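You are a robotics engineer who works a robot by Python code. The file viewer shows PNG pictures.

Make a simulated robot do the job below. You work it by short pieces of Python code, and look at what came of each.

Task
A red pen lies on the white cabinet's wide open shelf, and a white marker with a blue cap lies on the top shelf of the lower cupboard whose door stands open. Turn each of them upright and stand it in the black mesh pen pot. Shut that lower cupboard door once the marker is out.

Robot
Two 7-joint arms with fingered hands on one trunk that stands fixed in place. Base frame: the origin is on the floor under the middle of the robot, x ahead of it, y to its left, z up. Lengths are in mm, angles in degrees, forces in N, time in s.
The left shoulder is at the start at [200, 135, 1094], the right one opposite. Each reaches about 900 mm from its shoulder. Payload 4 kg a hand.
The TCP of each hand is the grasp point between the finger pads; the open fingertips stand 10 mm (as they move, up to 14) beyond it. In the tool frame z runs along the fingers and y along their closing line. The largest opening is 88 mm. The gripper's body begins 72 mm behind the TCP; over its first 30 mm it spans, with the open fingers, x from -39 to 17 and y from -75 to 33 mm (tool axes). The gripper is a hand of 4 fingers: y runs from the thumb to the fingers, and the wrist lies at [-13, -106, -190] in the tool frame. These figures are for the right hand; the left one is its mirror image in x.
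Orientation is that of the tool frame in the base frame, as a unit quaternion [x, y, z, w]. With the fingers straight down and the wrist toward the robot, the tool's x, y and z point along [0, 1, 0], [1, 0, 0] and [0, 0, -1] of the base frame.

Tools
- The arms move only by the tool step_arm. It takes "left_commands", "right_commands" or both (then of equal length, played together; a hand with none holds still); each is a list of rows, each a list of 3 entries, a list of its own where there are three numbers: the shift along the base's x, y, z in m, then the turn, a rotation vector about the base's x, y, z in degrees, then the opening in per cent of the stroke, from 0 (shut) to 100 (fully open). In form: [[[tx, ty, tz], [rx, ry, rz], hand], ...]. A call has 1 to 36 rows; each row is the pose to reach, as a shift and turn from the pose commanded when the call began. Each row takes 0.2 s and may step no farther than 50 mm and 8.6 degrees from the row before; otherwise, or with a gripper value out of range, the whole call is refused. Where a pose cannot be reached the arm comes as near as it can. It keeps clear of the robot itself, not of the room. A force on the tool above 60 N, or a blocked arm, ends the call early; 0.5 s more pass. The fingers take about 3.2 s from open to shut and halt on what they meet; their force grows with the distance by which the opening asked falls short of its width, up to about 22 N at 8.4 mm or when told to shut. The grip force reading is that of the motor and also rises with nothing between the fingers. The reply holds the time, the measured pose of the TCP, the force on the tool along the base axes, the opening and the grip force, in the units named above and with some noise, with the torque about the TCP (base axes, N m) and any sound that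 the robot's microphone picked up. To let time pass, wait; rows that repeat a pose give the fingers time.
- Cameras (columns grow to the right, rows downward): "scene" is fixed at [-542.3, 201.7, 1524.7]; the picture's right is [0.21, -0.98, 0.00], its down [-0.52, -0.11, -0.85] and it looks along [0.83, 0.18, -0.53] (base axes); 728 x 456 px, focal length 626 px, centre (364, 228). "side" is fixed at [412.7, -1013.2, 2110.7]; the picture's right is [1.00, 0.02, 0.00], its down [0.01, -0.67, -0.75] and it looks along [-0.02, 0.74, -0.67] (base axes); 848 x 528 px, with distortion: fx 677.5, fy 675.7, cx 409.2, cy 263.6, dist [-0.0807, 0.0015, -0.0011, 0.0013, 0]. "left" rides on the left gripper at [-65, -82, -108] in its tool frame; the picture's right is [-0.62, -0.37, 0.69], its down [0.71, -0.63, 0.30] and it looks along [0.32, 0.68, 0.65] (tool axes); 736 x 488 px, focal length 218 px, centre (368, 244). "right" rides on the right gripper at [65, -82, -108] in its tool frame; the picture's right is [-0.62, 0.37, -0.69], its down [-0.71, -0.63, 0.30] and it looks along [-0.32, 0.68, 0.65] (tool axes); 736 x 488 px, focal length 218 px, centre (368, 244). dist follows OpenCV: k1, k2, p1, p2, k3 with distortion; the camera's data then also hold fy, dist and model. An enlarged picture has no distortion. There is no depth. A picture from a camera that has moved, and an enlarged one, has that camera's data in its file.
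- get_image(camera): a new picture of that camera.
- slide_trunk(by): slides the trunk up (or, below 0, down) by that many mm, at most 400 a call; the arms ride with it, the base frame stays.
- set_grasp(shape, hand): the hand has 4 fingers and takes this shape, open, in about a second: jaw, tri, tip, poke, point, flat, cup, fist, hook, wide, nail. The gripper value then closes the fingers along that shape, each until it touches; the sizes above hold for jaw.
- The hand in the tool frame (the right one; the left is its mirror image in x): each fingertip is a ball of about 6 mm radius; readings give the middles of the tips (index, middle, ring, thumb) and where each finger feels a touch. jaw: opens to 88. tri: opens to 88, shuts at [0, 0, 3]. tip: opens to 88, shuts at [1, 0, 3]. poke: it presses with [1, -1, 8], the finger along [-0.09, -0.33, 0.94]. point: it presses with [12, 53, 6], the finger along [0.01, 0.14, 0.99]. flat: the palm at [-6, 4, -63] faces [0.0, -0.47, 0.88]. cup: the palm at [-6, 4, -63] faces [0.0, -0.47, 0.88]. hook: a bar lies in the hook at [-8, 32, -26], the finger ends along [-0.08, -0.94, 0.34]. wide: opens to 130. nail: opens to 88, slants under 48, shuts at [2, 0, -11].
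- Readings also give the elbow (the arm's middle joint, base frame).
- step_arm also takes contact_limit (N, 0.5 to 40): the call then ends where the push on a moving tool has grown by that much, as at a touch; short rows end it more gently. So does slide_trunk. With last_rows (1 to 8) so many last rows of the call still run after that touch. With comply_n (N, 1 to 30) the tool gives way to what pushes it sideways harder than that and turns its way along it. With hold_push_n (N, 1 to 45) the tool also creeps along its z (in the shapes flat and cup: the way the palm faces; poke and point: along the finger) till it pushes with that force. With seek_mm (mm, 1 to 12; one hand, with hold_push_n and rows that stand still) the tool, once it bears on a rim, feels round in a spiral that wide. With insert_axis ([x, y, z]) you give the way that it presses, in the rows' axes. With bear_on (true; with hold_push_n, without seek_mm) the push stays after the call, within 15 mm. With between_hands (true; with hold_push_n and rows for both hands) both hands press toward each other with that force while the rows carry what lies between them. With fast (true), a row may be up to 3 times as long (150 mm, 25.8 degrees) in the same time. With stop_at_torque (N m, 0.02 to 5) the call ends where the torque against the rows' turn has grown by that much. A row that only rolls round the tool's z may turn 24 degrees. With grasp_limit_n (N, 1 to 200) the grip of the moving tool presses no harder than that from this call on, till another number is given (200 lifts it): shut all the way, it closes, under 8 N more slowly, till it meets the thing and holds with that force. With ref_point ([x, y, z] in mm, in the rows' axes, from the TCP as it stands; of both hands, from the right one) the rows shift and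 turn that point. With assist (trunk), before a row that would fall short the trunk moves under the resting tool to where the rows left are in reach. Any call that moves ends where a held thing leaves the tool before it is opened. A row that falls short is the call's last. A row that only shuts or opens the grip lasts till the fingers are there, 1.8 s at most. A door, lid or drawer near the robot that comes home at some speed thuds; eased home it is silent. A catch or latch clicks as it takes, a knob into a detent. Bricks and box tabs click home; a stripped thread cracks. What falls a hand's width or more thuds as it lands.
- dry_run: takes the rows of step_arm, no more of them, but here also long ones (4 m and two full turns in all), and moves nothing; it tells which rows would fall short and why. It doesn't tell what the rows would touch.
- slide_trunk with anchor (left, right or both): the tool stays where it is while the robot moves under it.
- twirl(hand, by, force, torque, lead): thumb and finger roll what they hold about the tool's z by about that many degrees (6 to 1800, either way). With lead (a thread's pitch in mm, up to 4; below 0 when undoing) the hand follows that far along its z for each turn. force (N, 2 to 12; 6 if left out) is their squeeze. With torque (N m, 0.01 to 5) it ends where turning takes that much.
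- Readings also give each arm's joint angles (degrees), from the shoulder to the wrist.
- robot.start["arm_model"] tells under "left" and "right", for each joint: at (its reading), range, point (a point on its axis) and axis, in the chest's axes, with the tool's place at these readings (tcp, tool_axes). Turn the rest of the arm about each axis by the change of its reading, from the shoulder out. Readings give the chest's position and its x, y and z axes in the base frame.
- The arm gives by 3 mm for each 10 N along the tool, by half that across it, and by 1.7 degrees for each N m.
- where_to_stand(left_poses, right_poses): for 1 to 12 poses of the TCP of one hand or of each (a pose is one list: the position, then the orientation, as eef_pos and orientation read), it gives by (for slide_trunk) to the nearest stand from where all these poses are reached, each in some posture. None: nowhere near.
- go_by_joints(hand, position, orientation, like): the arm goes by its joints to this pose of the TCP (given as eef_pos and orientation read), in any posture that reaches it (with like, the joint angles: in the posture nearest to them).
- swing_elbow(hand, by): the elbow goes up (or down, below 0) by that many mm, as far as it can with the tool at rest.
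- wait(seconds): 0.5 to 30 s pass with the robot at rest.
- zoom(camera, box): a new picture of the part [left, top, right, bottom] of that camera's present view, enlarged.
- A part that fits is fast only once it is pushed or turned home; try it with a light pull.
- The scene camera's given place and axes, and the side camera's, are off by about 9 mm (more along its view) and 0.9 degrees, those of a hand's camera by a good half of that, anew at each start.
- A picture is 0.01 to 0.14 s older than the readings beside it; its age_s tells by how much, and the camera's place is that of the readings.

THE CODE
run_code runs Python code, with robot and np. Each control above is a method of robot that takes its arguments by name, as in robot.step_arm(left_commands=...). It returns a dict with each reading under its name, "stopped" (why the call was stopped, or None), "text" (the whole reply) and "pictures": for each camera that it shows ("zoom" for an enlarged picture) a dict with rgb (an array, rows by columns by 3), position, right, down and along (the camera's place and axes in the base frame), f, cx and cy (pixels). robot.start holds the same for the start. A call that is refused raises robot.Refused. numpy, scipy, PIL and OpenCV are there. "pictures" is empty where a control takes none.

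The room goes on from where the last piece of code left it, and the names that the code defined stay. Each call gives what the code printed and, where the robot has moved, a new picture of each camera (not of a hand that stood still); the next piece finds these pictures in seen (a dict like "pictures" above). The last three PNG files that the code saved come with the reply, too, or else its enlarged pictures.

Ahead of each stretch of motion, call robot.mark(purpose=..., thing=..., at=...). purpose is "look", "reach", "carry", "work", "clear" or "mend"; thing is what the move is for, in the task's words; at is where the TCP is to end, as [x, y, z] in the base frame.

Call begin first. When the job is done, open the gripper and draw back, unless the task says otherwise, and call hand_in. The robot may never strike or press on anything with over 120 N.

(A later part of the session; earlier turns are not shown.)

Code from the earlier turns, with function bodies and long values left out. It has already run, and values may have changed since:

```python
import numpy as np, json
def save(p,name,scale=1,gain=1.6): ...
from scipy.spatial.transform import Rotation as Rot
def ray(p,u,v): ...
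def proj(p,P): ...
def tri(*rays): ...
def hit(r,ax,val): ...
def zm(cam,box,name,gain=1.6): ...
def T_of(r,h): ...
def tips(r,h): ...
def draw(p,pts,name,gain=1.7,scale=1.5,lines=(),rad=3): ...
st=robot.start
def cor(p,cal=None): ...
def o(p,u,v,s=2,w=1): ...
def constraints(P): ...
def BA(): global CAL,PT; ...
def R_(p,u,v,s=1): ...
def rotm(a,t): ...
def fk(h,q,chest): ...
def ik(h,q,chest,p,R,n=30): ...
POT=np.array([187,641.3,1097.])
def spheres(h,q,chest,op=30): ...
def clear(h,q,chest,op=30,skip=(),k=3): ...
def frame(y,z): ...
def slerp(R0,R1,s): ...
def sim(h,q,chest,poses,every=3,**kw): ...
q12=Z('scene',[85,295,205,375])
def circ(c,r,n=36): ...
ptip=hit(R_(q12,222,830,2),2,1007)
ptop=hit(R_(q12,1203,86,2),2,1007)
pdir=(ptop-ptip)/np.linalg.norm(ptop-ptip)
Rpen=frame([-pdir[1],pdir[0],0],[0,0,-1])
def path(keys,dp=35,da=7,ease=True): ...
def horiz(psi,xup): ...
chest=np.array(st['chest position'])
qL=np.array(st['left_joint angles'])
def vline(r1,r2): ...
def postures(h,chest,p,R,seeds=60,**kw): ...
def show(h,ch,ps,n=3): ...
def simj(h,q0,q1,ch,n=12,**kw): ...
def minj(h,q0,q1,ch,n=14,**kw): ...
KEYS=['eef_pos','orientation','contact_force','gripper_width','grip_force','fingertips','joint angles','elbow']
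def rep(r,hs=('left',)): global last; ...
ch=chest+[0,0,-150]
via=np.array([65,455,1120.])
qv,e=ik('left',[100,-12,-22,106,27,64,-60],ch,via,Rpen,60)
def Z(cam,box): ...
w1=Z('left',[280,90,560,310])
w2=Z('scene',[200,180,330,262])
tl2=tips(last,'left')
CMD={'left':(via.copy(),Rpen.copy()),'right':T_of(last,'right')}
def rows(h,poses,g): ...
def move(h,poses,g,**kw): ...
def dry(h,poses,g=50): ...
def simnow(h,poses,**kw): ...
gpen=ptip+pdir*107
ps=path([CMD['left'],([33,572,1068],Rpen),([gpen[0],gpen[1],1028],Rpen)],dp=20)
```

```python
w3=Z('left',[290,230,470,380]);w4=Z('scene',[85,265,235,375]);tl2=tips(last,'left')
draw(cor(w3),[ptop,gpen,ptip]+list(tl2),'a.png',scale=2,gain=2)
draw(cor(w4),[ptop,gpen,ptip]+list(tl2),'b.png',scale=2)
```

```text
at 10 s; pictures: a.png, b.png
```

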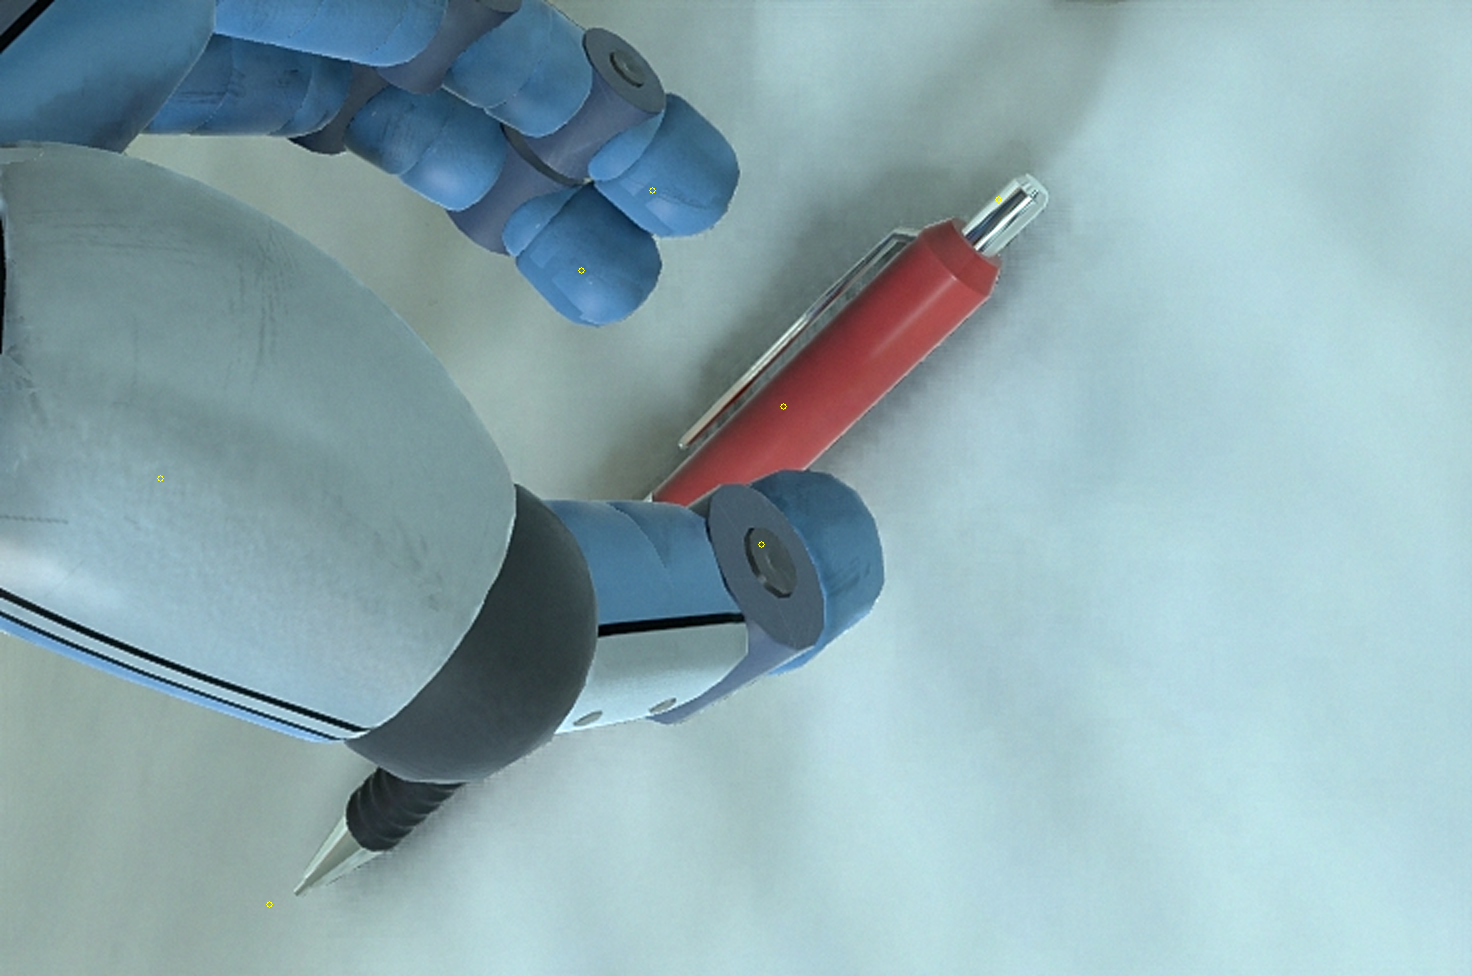

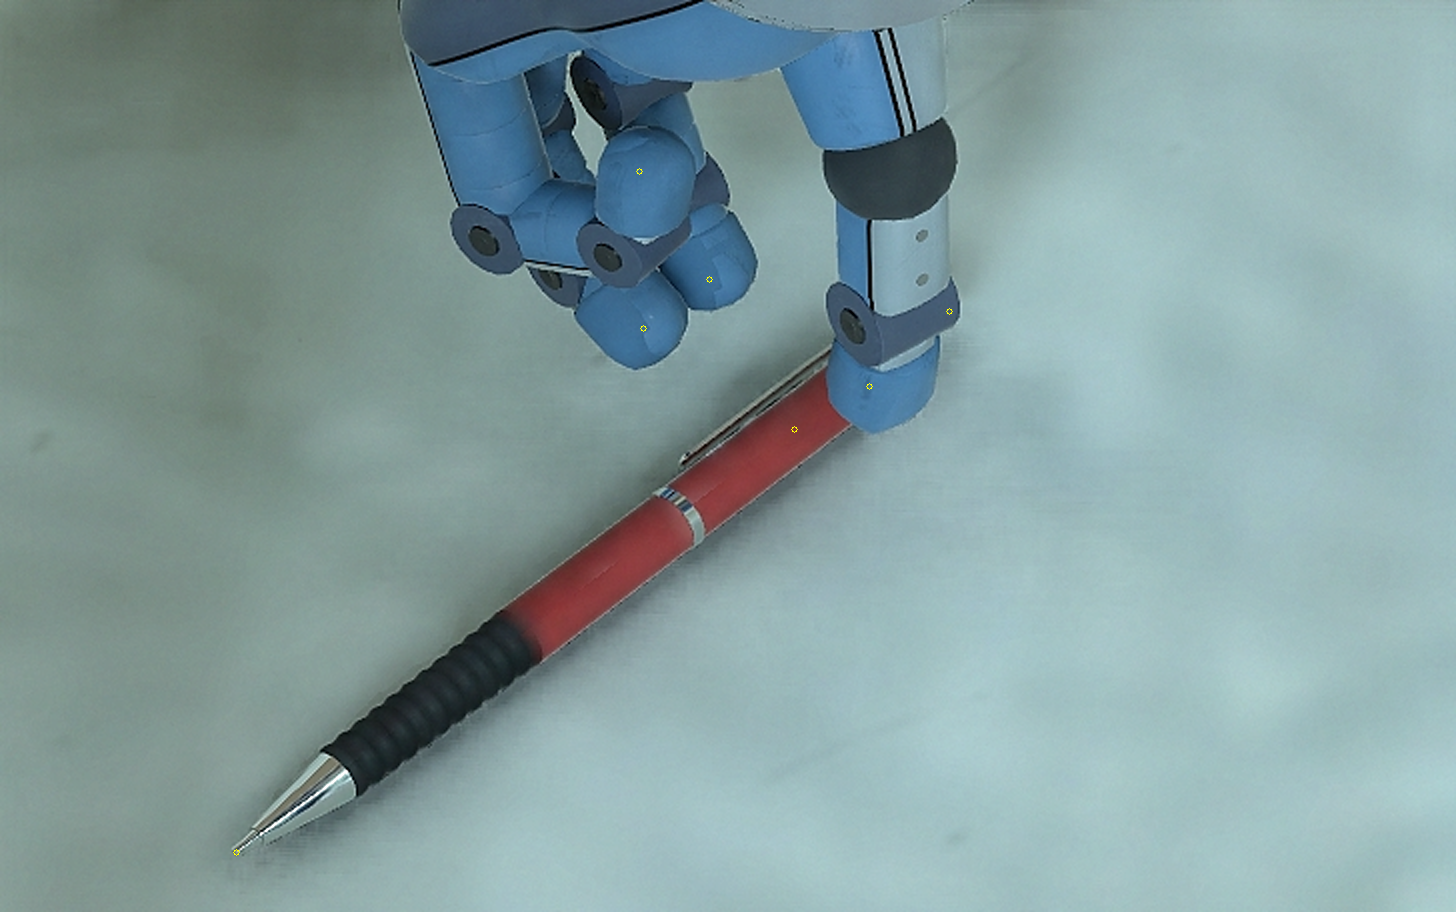

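```python
print(tri(R_(w3,296,893,2),R_(q12,222,830,2)),tri(R_(w3,1035,187,2),R_(q12,1203,86,2)))
g2=gpen+[-0.3,-1.0,0]
ps=[([g2[0],g2[1],z],Rpen) for z in (1023,1018.5,1015.5,1013.5,1012,1011,1010,1009,1008)]
r=move('left',ps,27,contact_limit=2)
```

```text
(array([ -73.66,  625.72, 1004.27]), [1.1, 1.1]) (array([  61.19,  580.66, 1003.82]), [1.4, 1.4])
stopped stopped in row 9 (left hand): the force on the tool changed by as much as was asked; the commanded pose now lies on the row's line, as far along as the tool got t 12.4 chest [200.6, 0.8, 944.1]
  left {'eef_pos': [25.4, 591.2, 1009.5], 'orientation': [0.162, 0.987, 0.0, -0.001], 'contact_force': [-0.6, -0.1, 0.1], 'gripper_width': 25.1, 'grip_force': 0.1, 'fingertips': [[-6.8, 17.9, 3.9], [7.2, 18.0, 3.2], [20.8, -6.4, -47.3], [0.1, -17.7, 2.0]], 'joint angles': [97.8, 13.5, -28.4, 100.5, 46.3, 52.5, -77.3], 'elbow': [167.5, 246.1, 1288.4]}
  extra {"left joints allow a turn about the tool's z of": [100.0, -180.0], 'stopped in row 9 (left hand)': "the force on the tool changed by as much as was asked; the commanded pose now lies on the row's line, as far along as the tool got"}
at 12 s; pictures: scene, left, side
```

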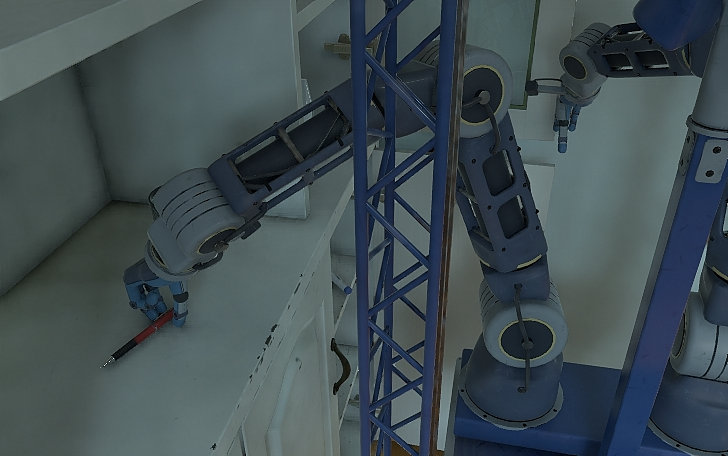

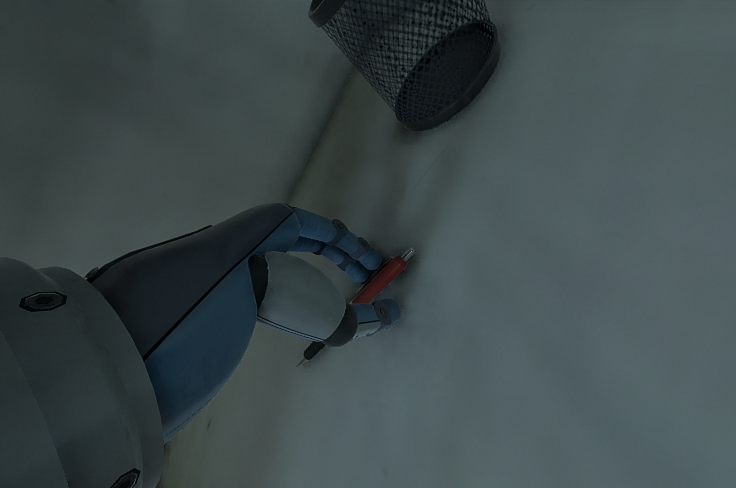

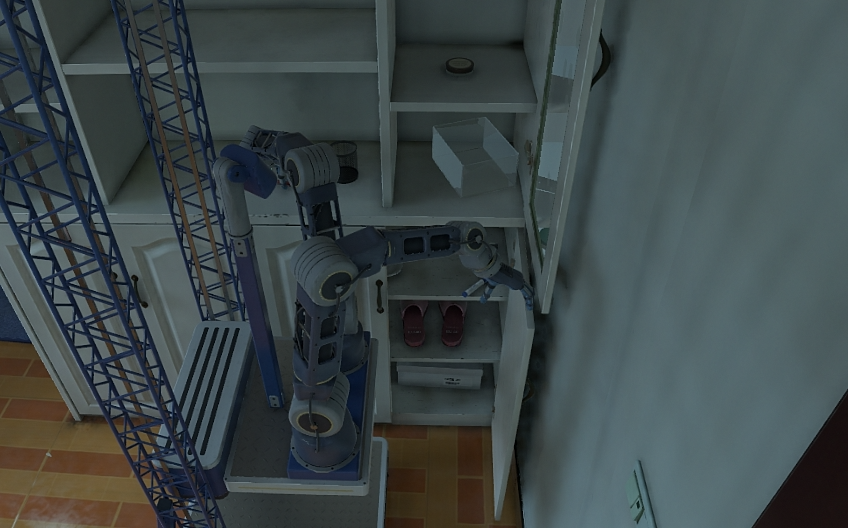

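```python
CMD['left']=(np.array([g2[0],g2[1],1009.3]),Rpen)
pp=(CMD['left'][0]+[0,0,-0.4],Rpen)
r=move('left',[pp,pp],0,grasp_limit_n=8)
print(r['text'])
w3=Z('left',[290,230,470,380]);w4=Z('scene',[85,265,235,375]);tl2=tips(last,'left')
draw(cor(w3),list(tl2),'a.png',scale=1.5,gain=2)
draw(cor(w4),list(tl2),'b.png',scale=1.5)
```

```text
stopped None t 14.5 chest [200.6, 0.7, 944.1]
  left {'eef_pos': [25.4, 591.3, 1009.6], 'orientation': [0.162, 0.987, 0.0, -0.001], 'contact_force': [-0.1, 0.1, 2.1], 'gripper_width': 4.3, 'grip_force': 8.2, 'fingertips': [[-6.9, 7.4, 2.8], [8.1, 7.0, 3.1], [21.4, -6.2, -51.8], [0.4, -10.1, 3.0]], 'joint angles': [97.8, 13.5, -28.4, 100.4, 46.4, 52.5, -77.3], 'elbow': [167.5, 246.1, 1288.4]}
  extra {'left_touch': [[-6.6, 3.7, 3.8], [8.4, 3.9, 4.2], None, [-0.4, -6.0, 3.5]], "left joints allow a turn about the tool's z of": [100.0, -180.0]}
clock: 14.5
left_eef_pos: [25.4, 591.3, 1009.6]
left_orientation: [0.162, 0.987, 0.0, -0.001]
left_contact_force: [-0.1, 0.1, 2.1]
left_wrist_torque: [0.01, 0.03, -0.02]
left_gripper_width: 4.3
left_grip_force: 8.2
left_shape: tri
left_fingertips: [[-6.9, 7.4, 2.8], [8.1, 7.0, 3.1], [21.4, -6.2, -51.8], [0.4, -10.1, 3.0]]
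left_touch: [[-6.6, 3.7, 3.8], [8.4, 3.9, 4.2], -, [-0.4, -6.0, 3.5]]
left_joint angles: [97.8, 13.5, -28.4, 100.4, 46.4, 52.5, -77.3]
left_elbow: [167.5, 246.1, 1288.4]
right_eef_pos: [606.1, 75.4, 1050.1]
right_orientation: [0.707, 0.707, -0.002, 0.0]
right_contact_force: [0.3, -0.4, -0.1]
right_wrist_torque: [-0.01, 0.01, 0.0]
right_gripper_width: 87.6
right_grip_force: 0.0
right_shape: jaw
right_fingertips: [[4.8, 49.6, 1.9], [-9.1, 50.2, 3.1], [-23.2, 50.3, 0.7], [0.3, -49.4, 1.0]]
right_joint angles: [3.8, 1.3, 37.9, 107.0, -30.1, 44.0, 50.6]
right_elbow: [239.8, -116.7, 1305.1]
left joints allow a turn about the tool's z of: [100.0, -180.0]
trunk travel left (down, up): [-399.0, 371.0]
chest position: [200.6, 0.7, 944.1]
chest axes: [[1.0, 0.0, -0.0009], [0.0, 1.0, -0.0004], [0.0009, 0.0004, 1.0]]
at 14 s; pictures: scene, left, side, a.png, b.png
```

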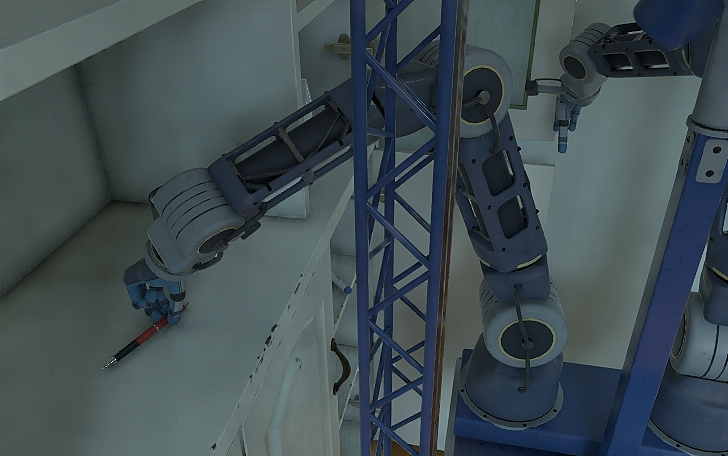

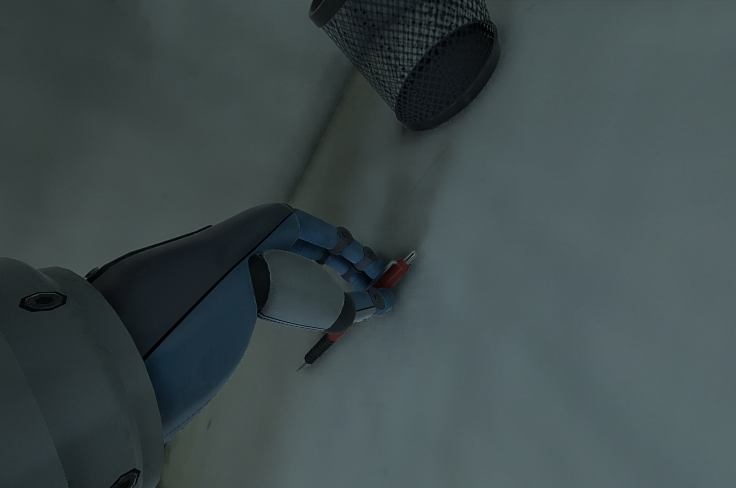

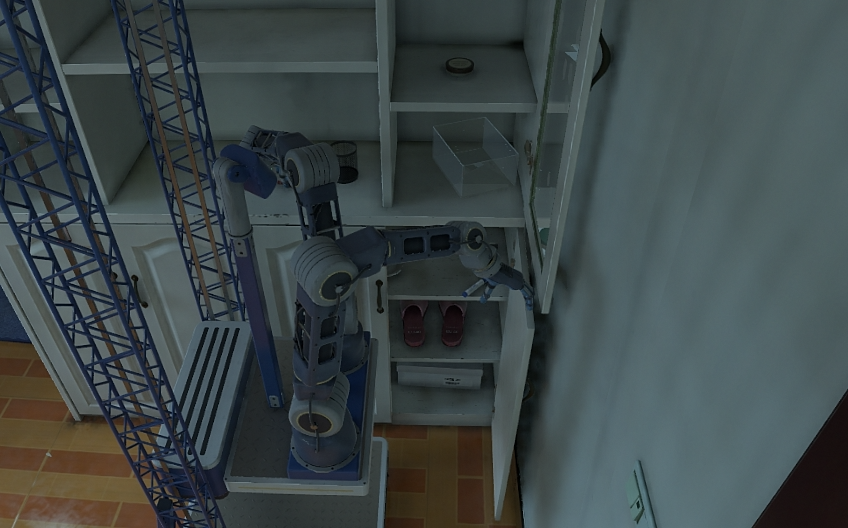

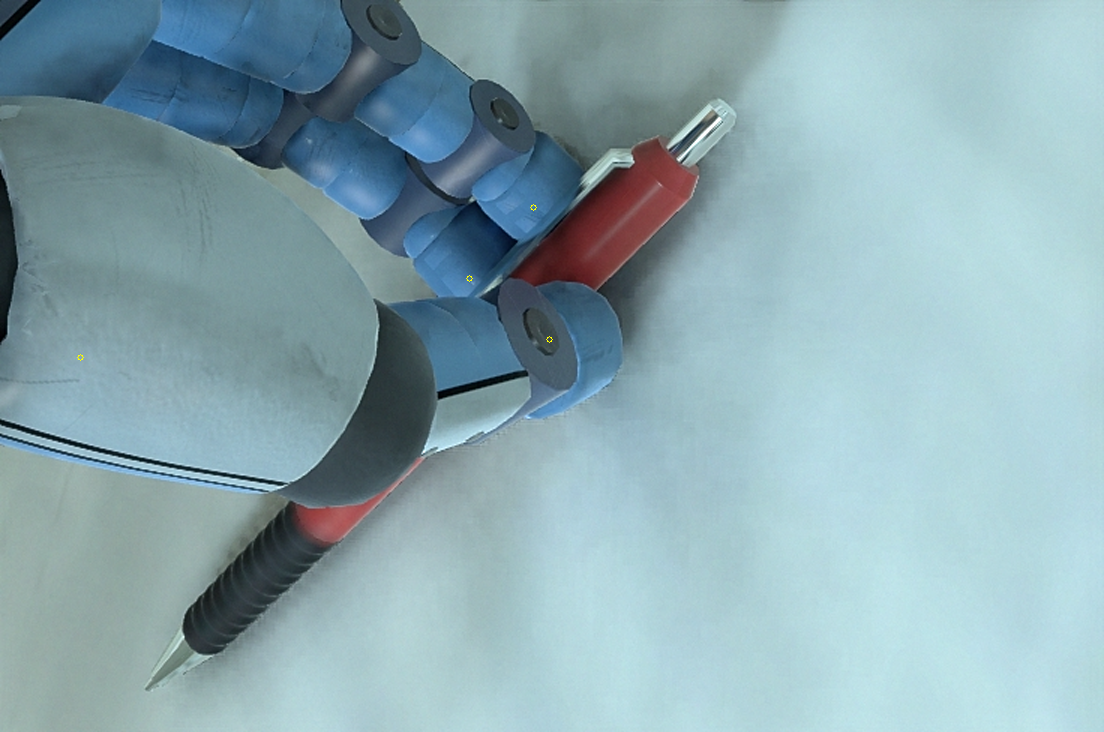

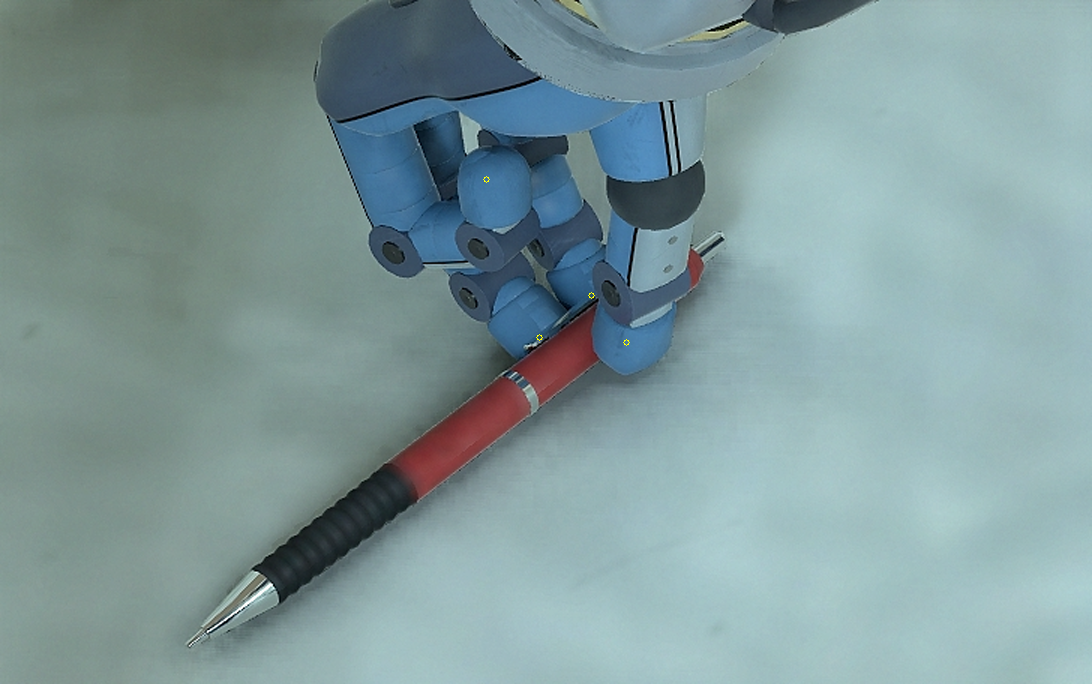

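```python
robot.mark(purpose='carry',thing='red pen',at=[187,641,1138])
p=CMD['left'][0]
r=move('left',[(p+[0,0,d],Rpen) for d in (3,9,17,26,36,45)],0)
w3=Z('left',[290,230,470,380]);w4=Z('scene',[75,245,225,355]);tl2=tips(last,'left')
draw(cor(w3),list(tl2),'a.png',scale=1.5,gain=2)
draw(cor(w4),list(tl2),'b.png',scale=1.5)
```

```text
stopped None t 16.2 chest [200.6, 0.8, 944.1]
  left {'eef_pos': [25.2, 589.5, 1055.8], 'orientation': [0.162, 0.987, 0.0, -0.001], 'contact_force': [0.7, 0.9, -0.6], 'gripper_width': 4.3, 'grip_force': 8.6, 'fingertips': [[-7.0, 7.1, 2.5], [8.1, 7.0, 3.1], [20.3, -4.6, -54.5], [0.4, -10.1, 3.0]], 'joint angles': [96.7, 11.8, -29.7, 94.3, 42.1, 58.1, -70.9], 'elbow': [168.2, 236.6, 1291.5]}
  extra {'left_touch': [[-7.0, 4.4, 4.6], [6.6, 2.9, 4.4], None, [0.2, -6.2, 4.3]], "left joints allow a turn about the tool's z of": [80.0, -170.0]}
at 16 s; pictures: scene, left, side, a.png, b.png
```

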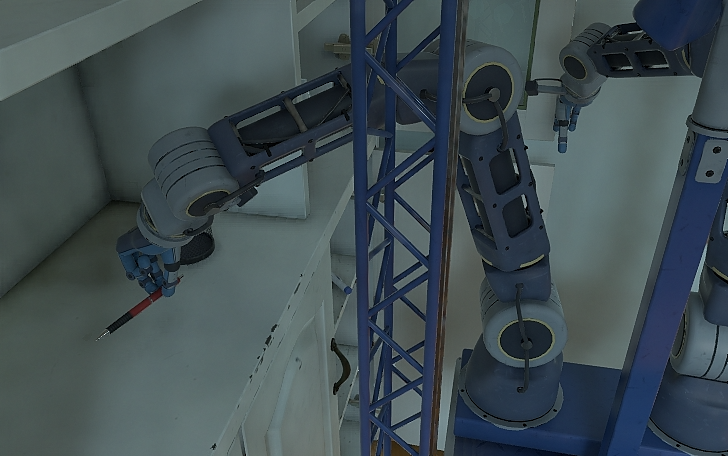

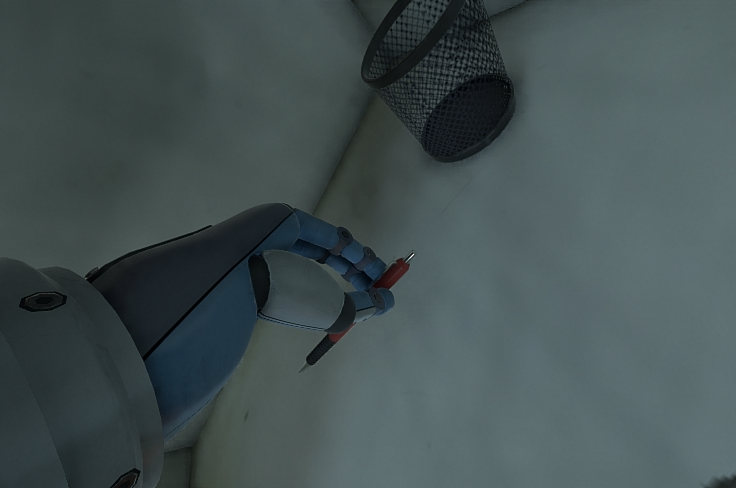

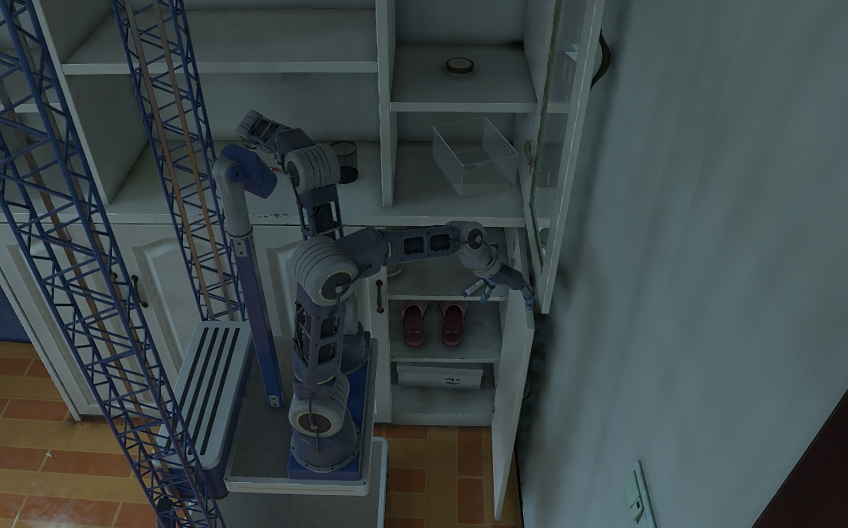

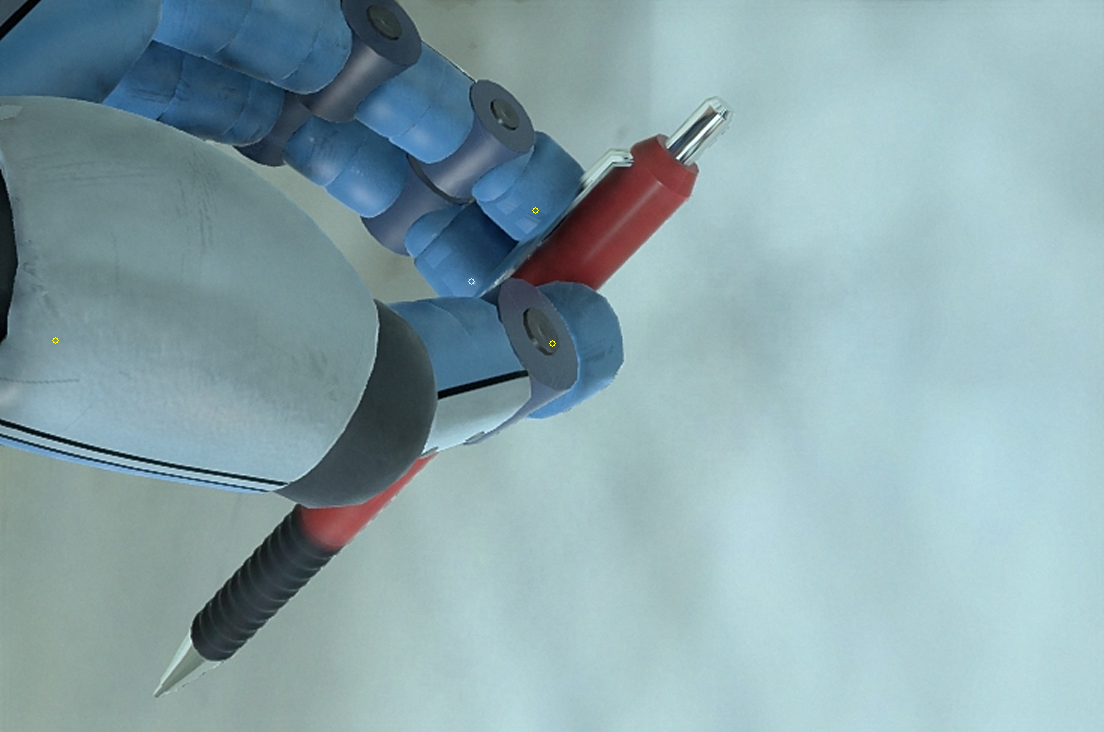

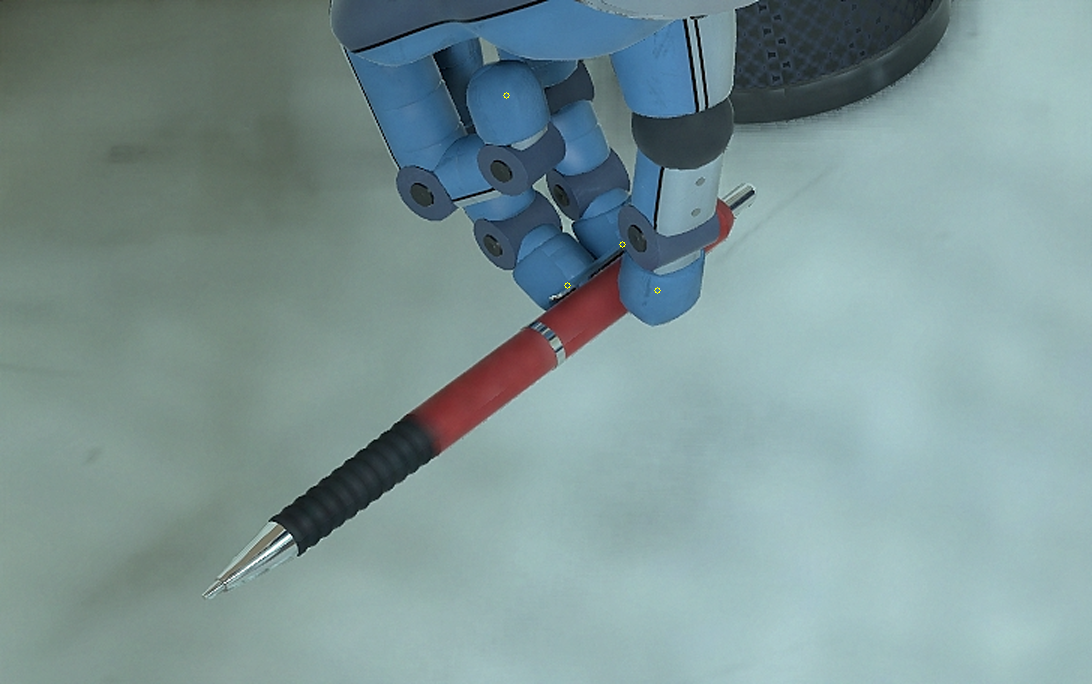

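```python
pT,RT=T_of(last,'left')
A,ea=tri(R_(w3,156,696,1.5),R_(w4,204,597,1.5));B,eb=tri(R_(w3,721,105,1.5),R_(w4,752,190,1.5))
tipT=RT.T@(A-pT);topT=RT.T@(B-pT);print(tipT,ea,topT,eb)
def align(R,aT,want):
    a=R@aT;a/=np.linalg.norm(a);w=np.array(want,float)/np.linalg.norm(want);c=np.cross(a,w)
    return Rot.from_rotvec(c/np.linalg.norm(c)*np.arccos(a@w)).as_matrix()@R
Rup=align(horiz(20,False),topT-tipT,[0,0,1])
lean=np.array([np.cos(np.radians(45)),np.sin(np.radians(45)),0])
over=np.array([*(POT+lean*5)[:2],1117])-Rup@tipT;print(over)
ps=path([CMD['left'],([50,600,1135],slerp(Rpen,Rup,.3)),([115,625,1205],slerp(Rpen,Rup,.75)),(over,Rup)],dp=25,da=6)
simnow('left',ps);dry('left',ps,0)
print(np.array([p+R@tipT for p,R in ps]).round())
```

```text
[105.36  -2.63   7.2 ] [0.6, 0.6] [-36.42  -0.08   5.21] [0.4, 0.4]
[ 184.91  643.57 1222.48]
0 [  27.  591. 1062.] [ 97.  12. -30.  93.  43.  60. -69.] e0 elb [ 168.  239. 1290.] [(70, 'fing/counter'), (89, 'fore/mast'), (97, 'thumb/counter')]
3 [  40.  596. 1111.] [101.  14. -30.  86.  52.  72. -59.] e0 elb [ 159.  247. 1287.] [(72, 'wrist/upshelf'), (76, 'fore/mast'), (78, 'fore/upshelf')]
6 [  59.  604. 1151.] [104.  15. -30.  83.  63.  79. -48.] e0 elb [ 152.  251. 1285.] [(65, 'wrist/upshelf'), (68, 'fore/mast'), (73, 'fore/upshelf')]
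9 [  83.  614. 1182.] [105.  14. -28.  86.  73.  80. -38.] e0 elb [ 152.  246. 1286.] [(65, 'fore/mast'), (74, 'wrist/upshelf'), (81, 'fore/upshelf')]
12 [ 115.  625. 1205.] [103.  11. -26.  93.  84.  75. -30.] e0 elb [ 161.  232. 1292.] [(73, 'fore/mast'), (76, 'cam/upshelf'), (97, 'wrist/upshelf')]
15 [ 164.  638. 1219.] [ 98.   7. -22. 104.  98.  66. -27.] e0 elb [ 175.  210. 1298.] [(81, 'cam/upshelf'), (92, 'fing/pot'), (100, 'fore/mast')]
17 [ 185.  644. 1222.] [ 96.   5. -20. 108. 105.  62. -27.] e0 elb [ 180.  202. 1300.] [(86, 'cam/upshelf'), (88, 'fing/pot'), (90, 'palm/pot')]
every row is in reach
left fingertips at the last pose, as now bent (base frame): [[185.0, 651.0, 1231.0], [185.0, 651.0, 1216.0], [134.0, 621.0, 1203.0], [191.0, 635.0, 1223.0]]
[[ -74.  620. 1051.]
 [ -70.  619. 1057.]
 [ -64.  618. 1066.]
 [ -56.  617. 1073.]
 [ -47.  617. 1079.]
 [ -37.  616. 1083.]
 [ -25.  616. 1087.]
 [ -11.  617. 1090.]
 [   4.  618. 1094.]
 [  21.  620. 1097.]
 [  39.  622. 1100.]
 [  59.  624. 1103.]
 [  80.  627. 1105.]
 [ 103.  631. 1108.]
 [ 130.  635. 1111.]
 [ 159.  639. 1114.]
 [ 180.  643. 1116.]
 [ 191.  645. 1117.]]
at 16 s; pictures: scene, side
```

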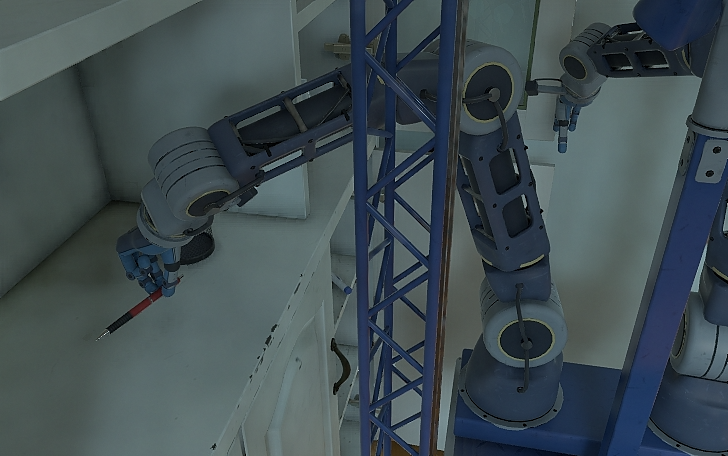

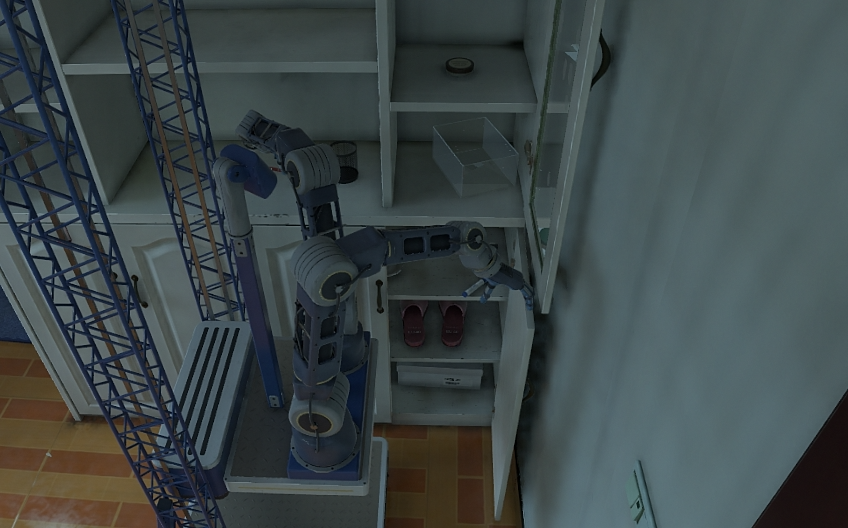

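```python
ps=path([CMD['left'],([50,600,1137],slerp(Rpen,Rup,.3)),([115,625,1212],slerp(Rpen,Rup,.75)),(over,Rup)],dp=25,da=6)
r=move('left',ps,0)
w3=Z('left',[230,230,470,440]);w4=Z('scene',[90,80,290,280]);w5=Z('side',[270,80,420,190]);tl2=tips(last,'left');pT,RT=T_of(last,'left')
pts=list(tl2)+[pT+RT@tipT,pT+RT@topT]
draw(cor(w3),pts,'a.png',scale=1.5,gain=2);draw(cor(w4),pts,'b.png',scale=1.5);draw(cor(w5),pts+circ(POT,40.5,18),'c.png',scale=1.5)
```

```text
stopped None t 20.4 chest [200.6, 0.7, 944.1]
  left {'eef_pos': [185.0, 644.0, 1223.0], 'orientation': [-0.116, 0.703, 0.126, 0.69], 'contact_force': [-0.7, 0.5, 0.3], 'gripper_width': 4.3, 'grip_force': 7.7, 'fingertips': [[-7.0, 7.1, 2.5], [8.1, 7.0, 3.1], [20.3, -4.6, -54.5], [0.4, -10.1, 3.0]], 'joint angles': [95.0, 5.5, -21.3, 107.3, 104.4, 62.7, -26.7], 'elbow': [180.3, 201.6, 1301.9]}
  extra {'left_touch': [[-6.9, 4.0, 3.9], [7.0, 3.3, 3.5], None, [-0.4, -6.2, 4.4]], "left joints allow a turn about the tool's z of": [120.0, -130.0]}
at 20 s; pictures: scene, left, side, a.png, b.png, c.png
```

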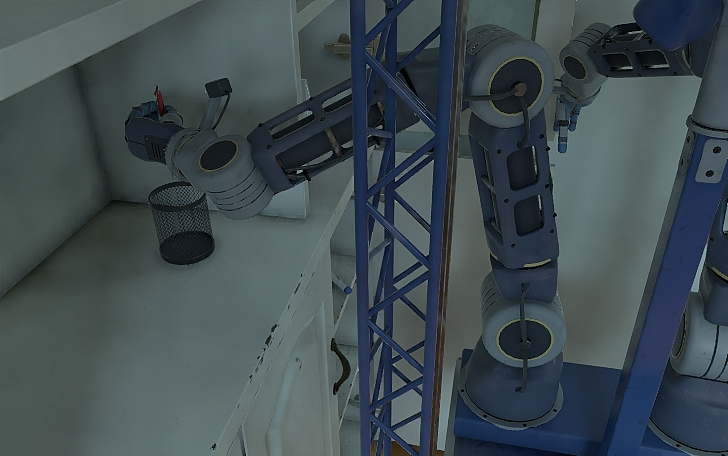

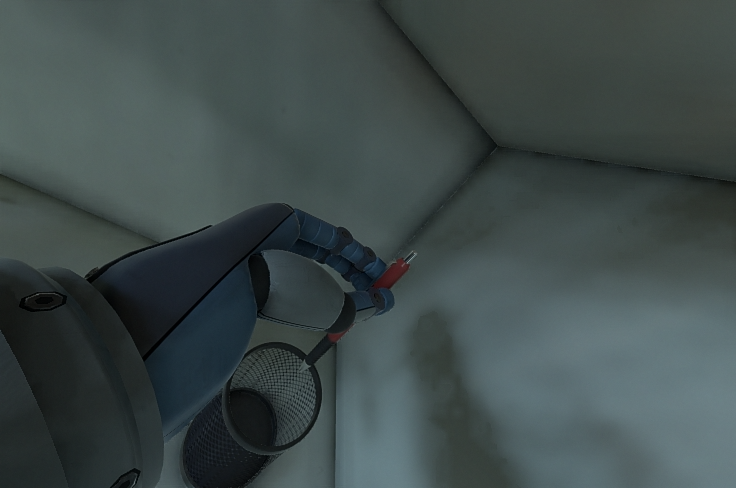

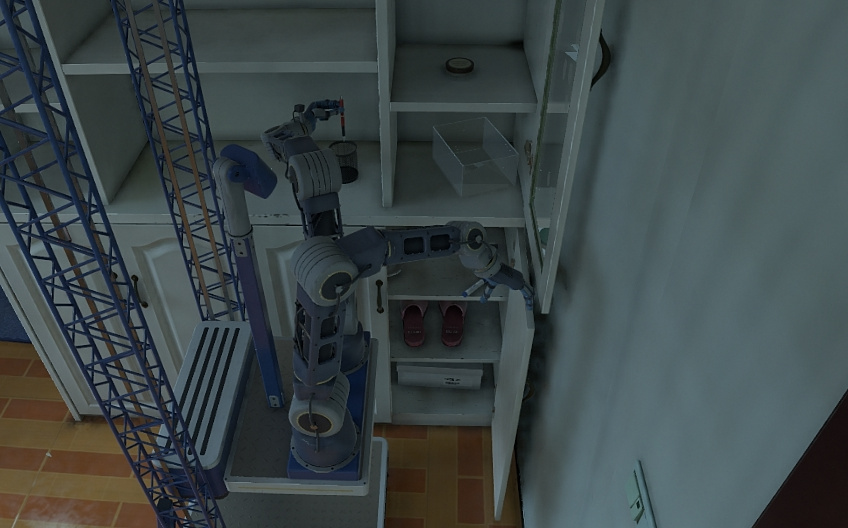

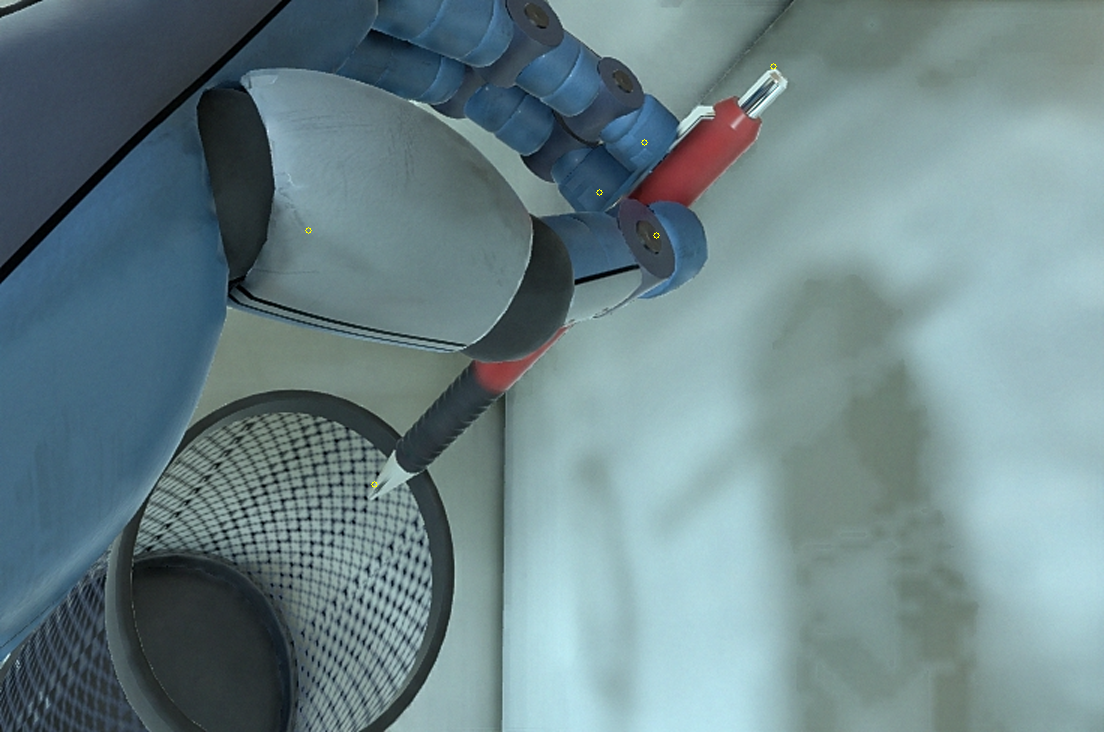

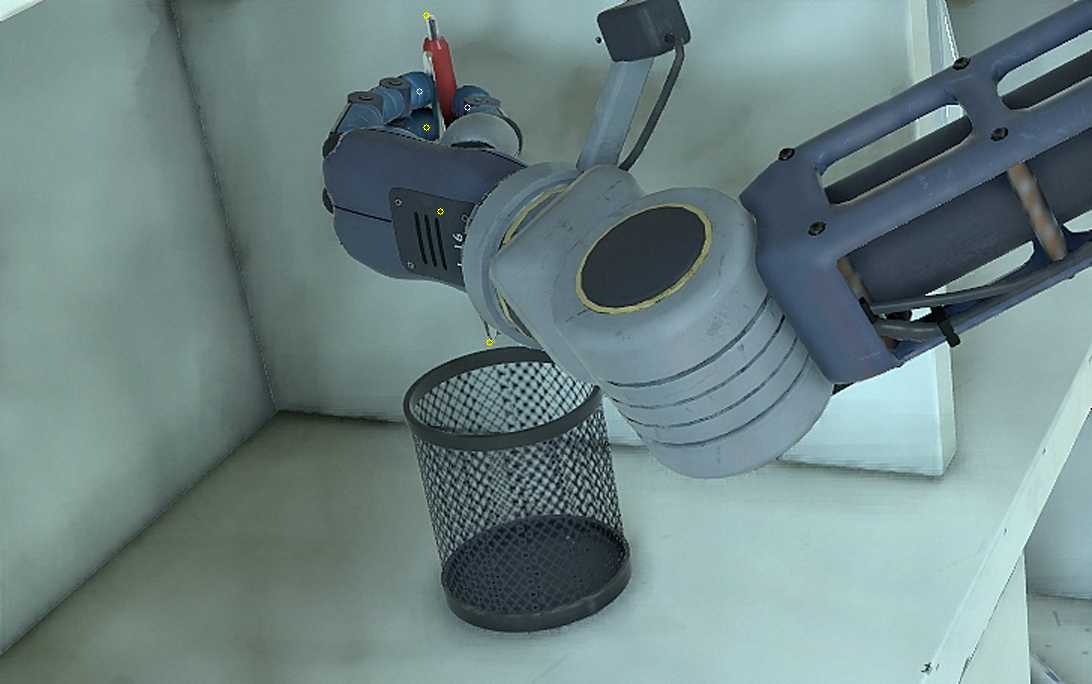

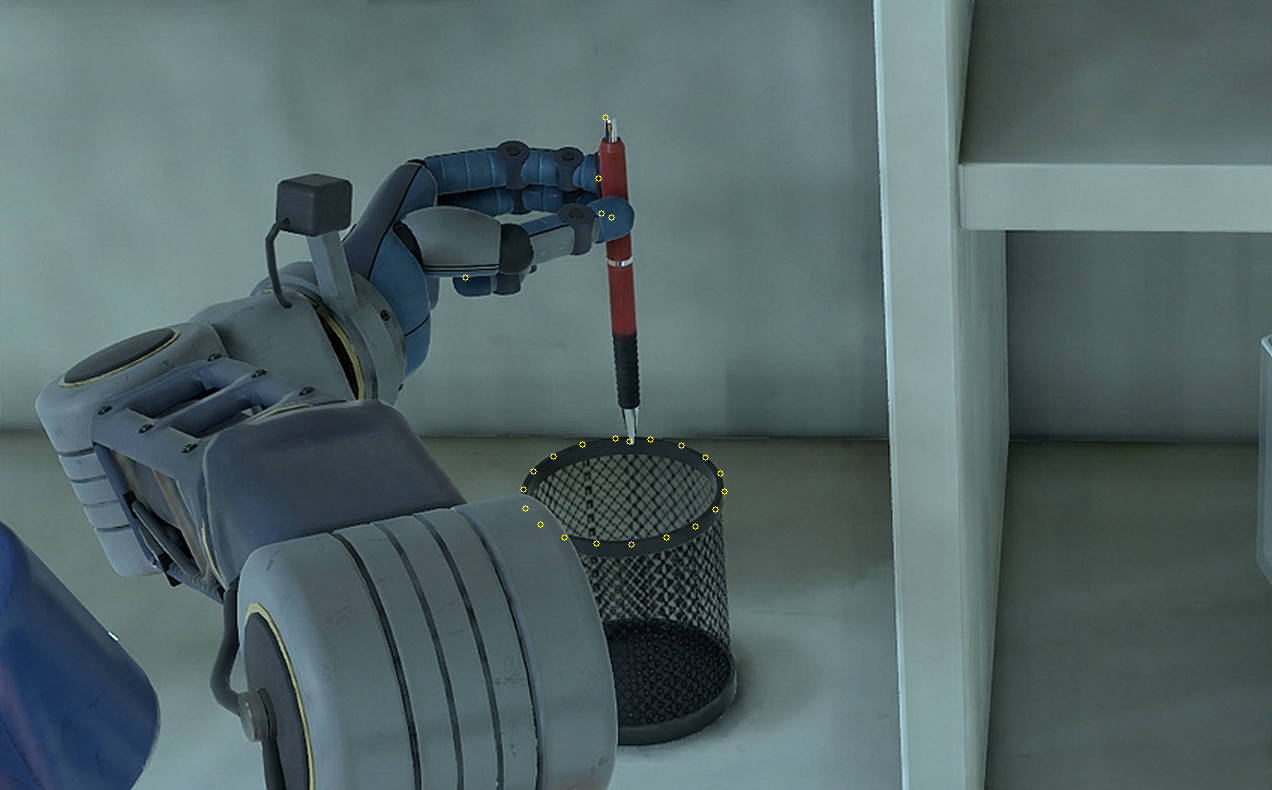

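```python
ang=np.radians(9)
Rin=align(Rup,topT-tipT,lean*np.sin(ang)+[0,0,np.cos(ang)])
pin=np.array([*(POT+lean*6)[:2],1023])-Rin@tipT;print(pin)
pmid=pin+[0,0,18]
ps=path([CMD['left'],(pmid,Rin)],dp=14,da=3)
simnow('left',ps+[(pin,Rin)])
r=move('left',ps,0)
if not r['stopped']: r=move('left',[(pin+[0,0,d],Rin) for d in (13.5,9,5,2,0)],0,contact_limit=2)
w3=Z('left',[200,200,470,440]);w4=Z('scene',[90,120,290,280]);w5=Z('side',[270,100,420,200]);tl2=tips(last,'left');pT,RT=T_of(last,'left')
pts=list(tl2)+[pT+RT@tipT,pT+RT@topT]
draw(cor(w3),pts,'a.png',scale=1.5,gain=2);draw(cor(w4),pts,'b.png',scale=1.5);draw(cor(w5),pts,'c.png',scale=1.5)
```

```text
[ 197.32  655.98 1127.94]
0 [ 186.  644. 1218.] [ 95.   6. -21. 108. 105.  62. -28.] e0 elb [ 180.  204. 1300.] [(83, 'fing/pot'), (86, 'palm/pot'), (90, 'cam/upshelf')]
3 [ 191.  650. 1184.] [ 94.   7. -21. 110. 103.  60. -30.] e0 elb [ 181.  213. 1298.] [(51, 'fing/pot'), (56, 'palm/pot'), (79, 'thumb/pot')]
6 [ 197.  655. 1150.] [ 94.   9. -21. 111. 102.  59. -33.] e0 elb [ 181.  223. 1296.] [(20, 'fing/pot'), (26, 'palm/pot'), (49, 'thumb/pot')]
8 [ 197.  656. 1128.] [ 94.  10. -21. 113. 104.  59. -36.] e0 elb [ 180.  232. 1293.] [(-1, 'fing/pot'), (6, 'palm/pot'), (27, 'thumb/pot')]
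stopped None t 22.3 chest [200.7, 0.8, 944.1]
  left {'eef_pos': [198.0, 657.0, 1146.6], 'orientation': [-0.148, 0.745, 0.096, 0.643], 'contact_force': [0.9, 0.3, -0.2], 'gripper_width': 4.3, 'grip_force': 7.9, 'fingertips': [[-7.0, 7.1, 2.5], [8.1, 7.0, 3.1], [20.3, -4.6, -54.5], [0.4, -10.1, 3.0]], 'joint angles': [93.0, 9.1, -21.4, 111.2, 102.0, 58.7, -32.8], 'elbow': [180.9, 225.0, 1293.6]}
  extra {'left_touch': [[-6.7, 3.6, 3.7], [7.8, 2.9, 4.2], None, [0.5, -6.3, 3.7]], "left joints allow a turn about the tool's z of": [140.0, -150.0]}
stopped None t 23.6 chest [200.7, 0.8, 944.1]
  left {'eef_pos': [197.8, 656.3, 1128.5], 'orientation': [-0.148, 0.745, 0.096, 0.643], 'contact_force': [-0.5, 0.0, -0.2], 'gripper_width': 4.3, 'grip_force': 7.8, 'fingertips': [[-7.0, 7.1, 2.5], [8.1, 7.0, 3.1], [20.3, -4.6, -54.5], [0.4, -10.1, 3.0]], 'joint angles': [93.0, 10.3, -21.4, 113.2, 104.1, 59.7, -36.1], 'elbow': [178.6, 232.6, 1292.6]}
  extra {'left_touch': [[-6.8, 4.0, 4.1], [6.7, 3.7, 4.3], None, [-0.6, -5.6, 3.6]], "left joints allow a turn about the tool's z of": [140.0, -160.0]}
at 24 s; pictures: scene, left, side, a.png, b.png, c.png
```

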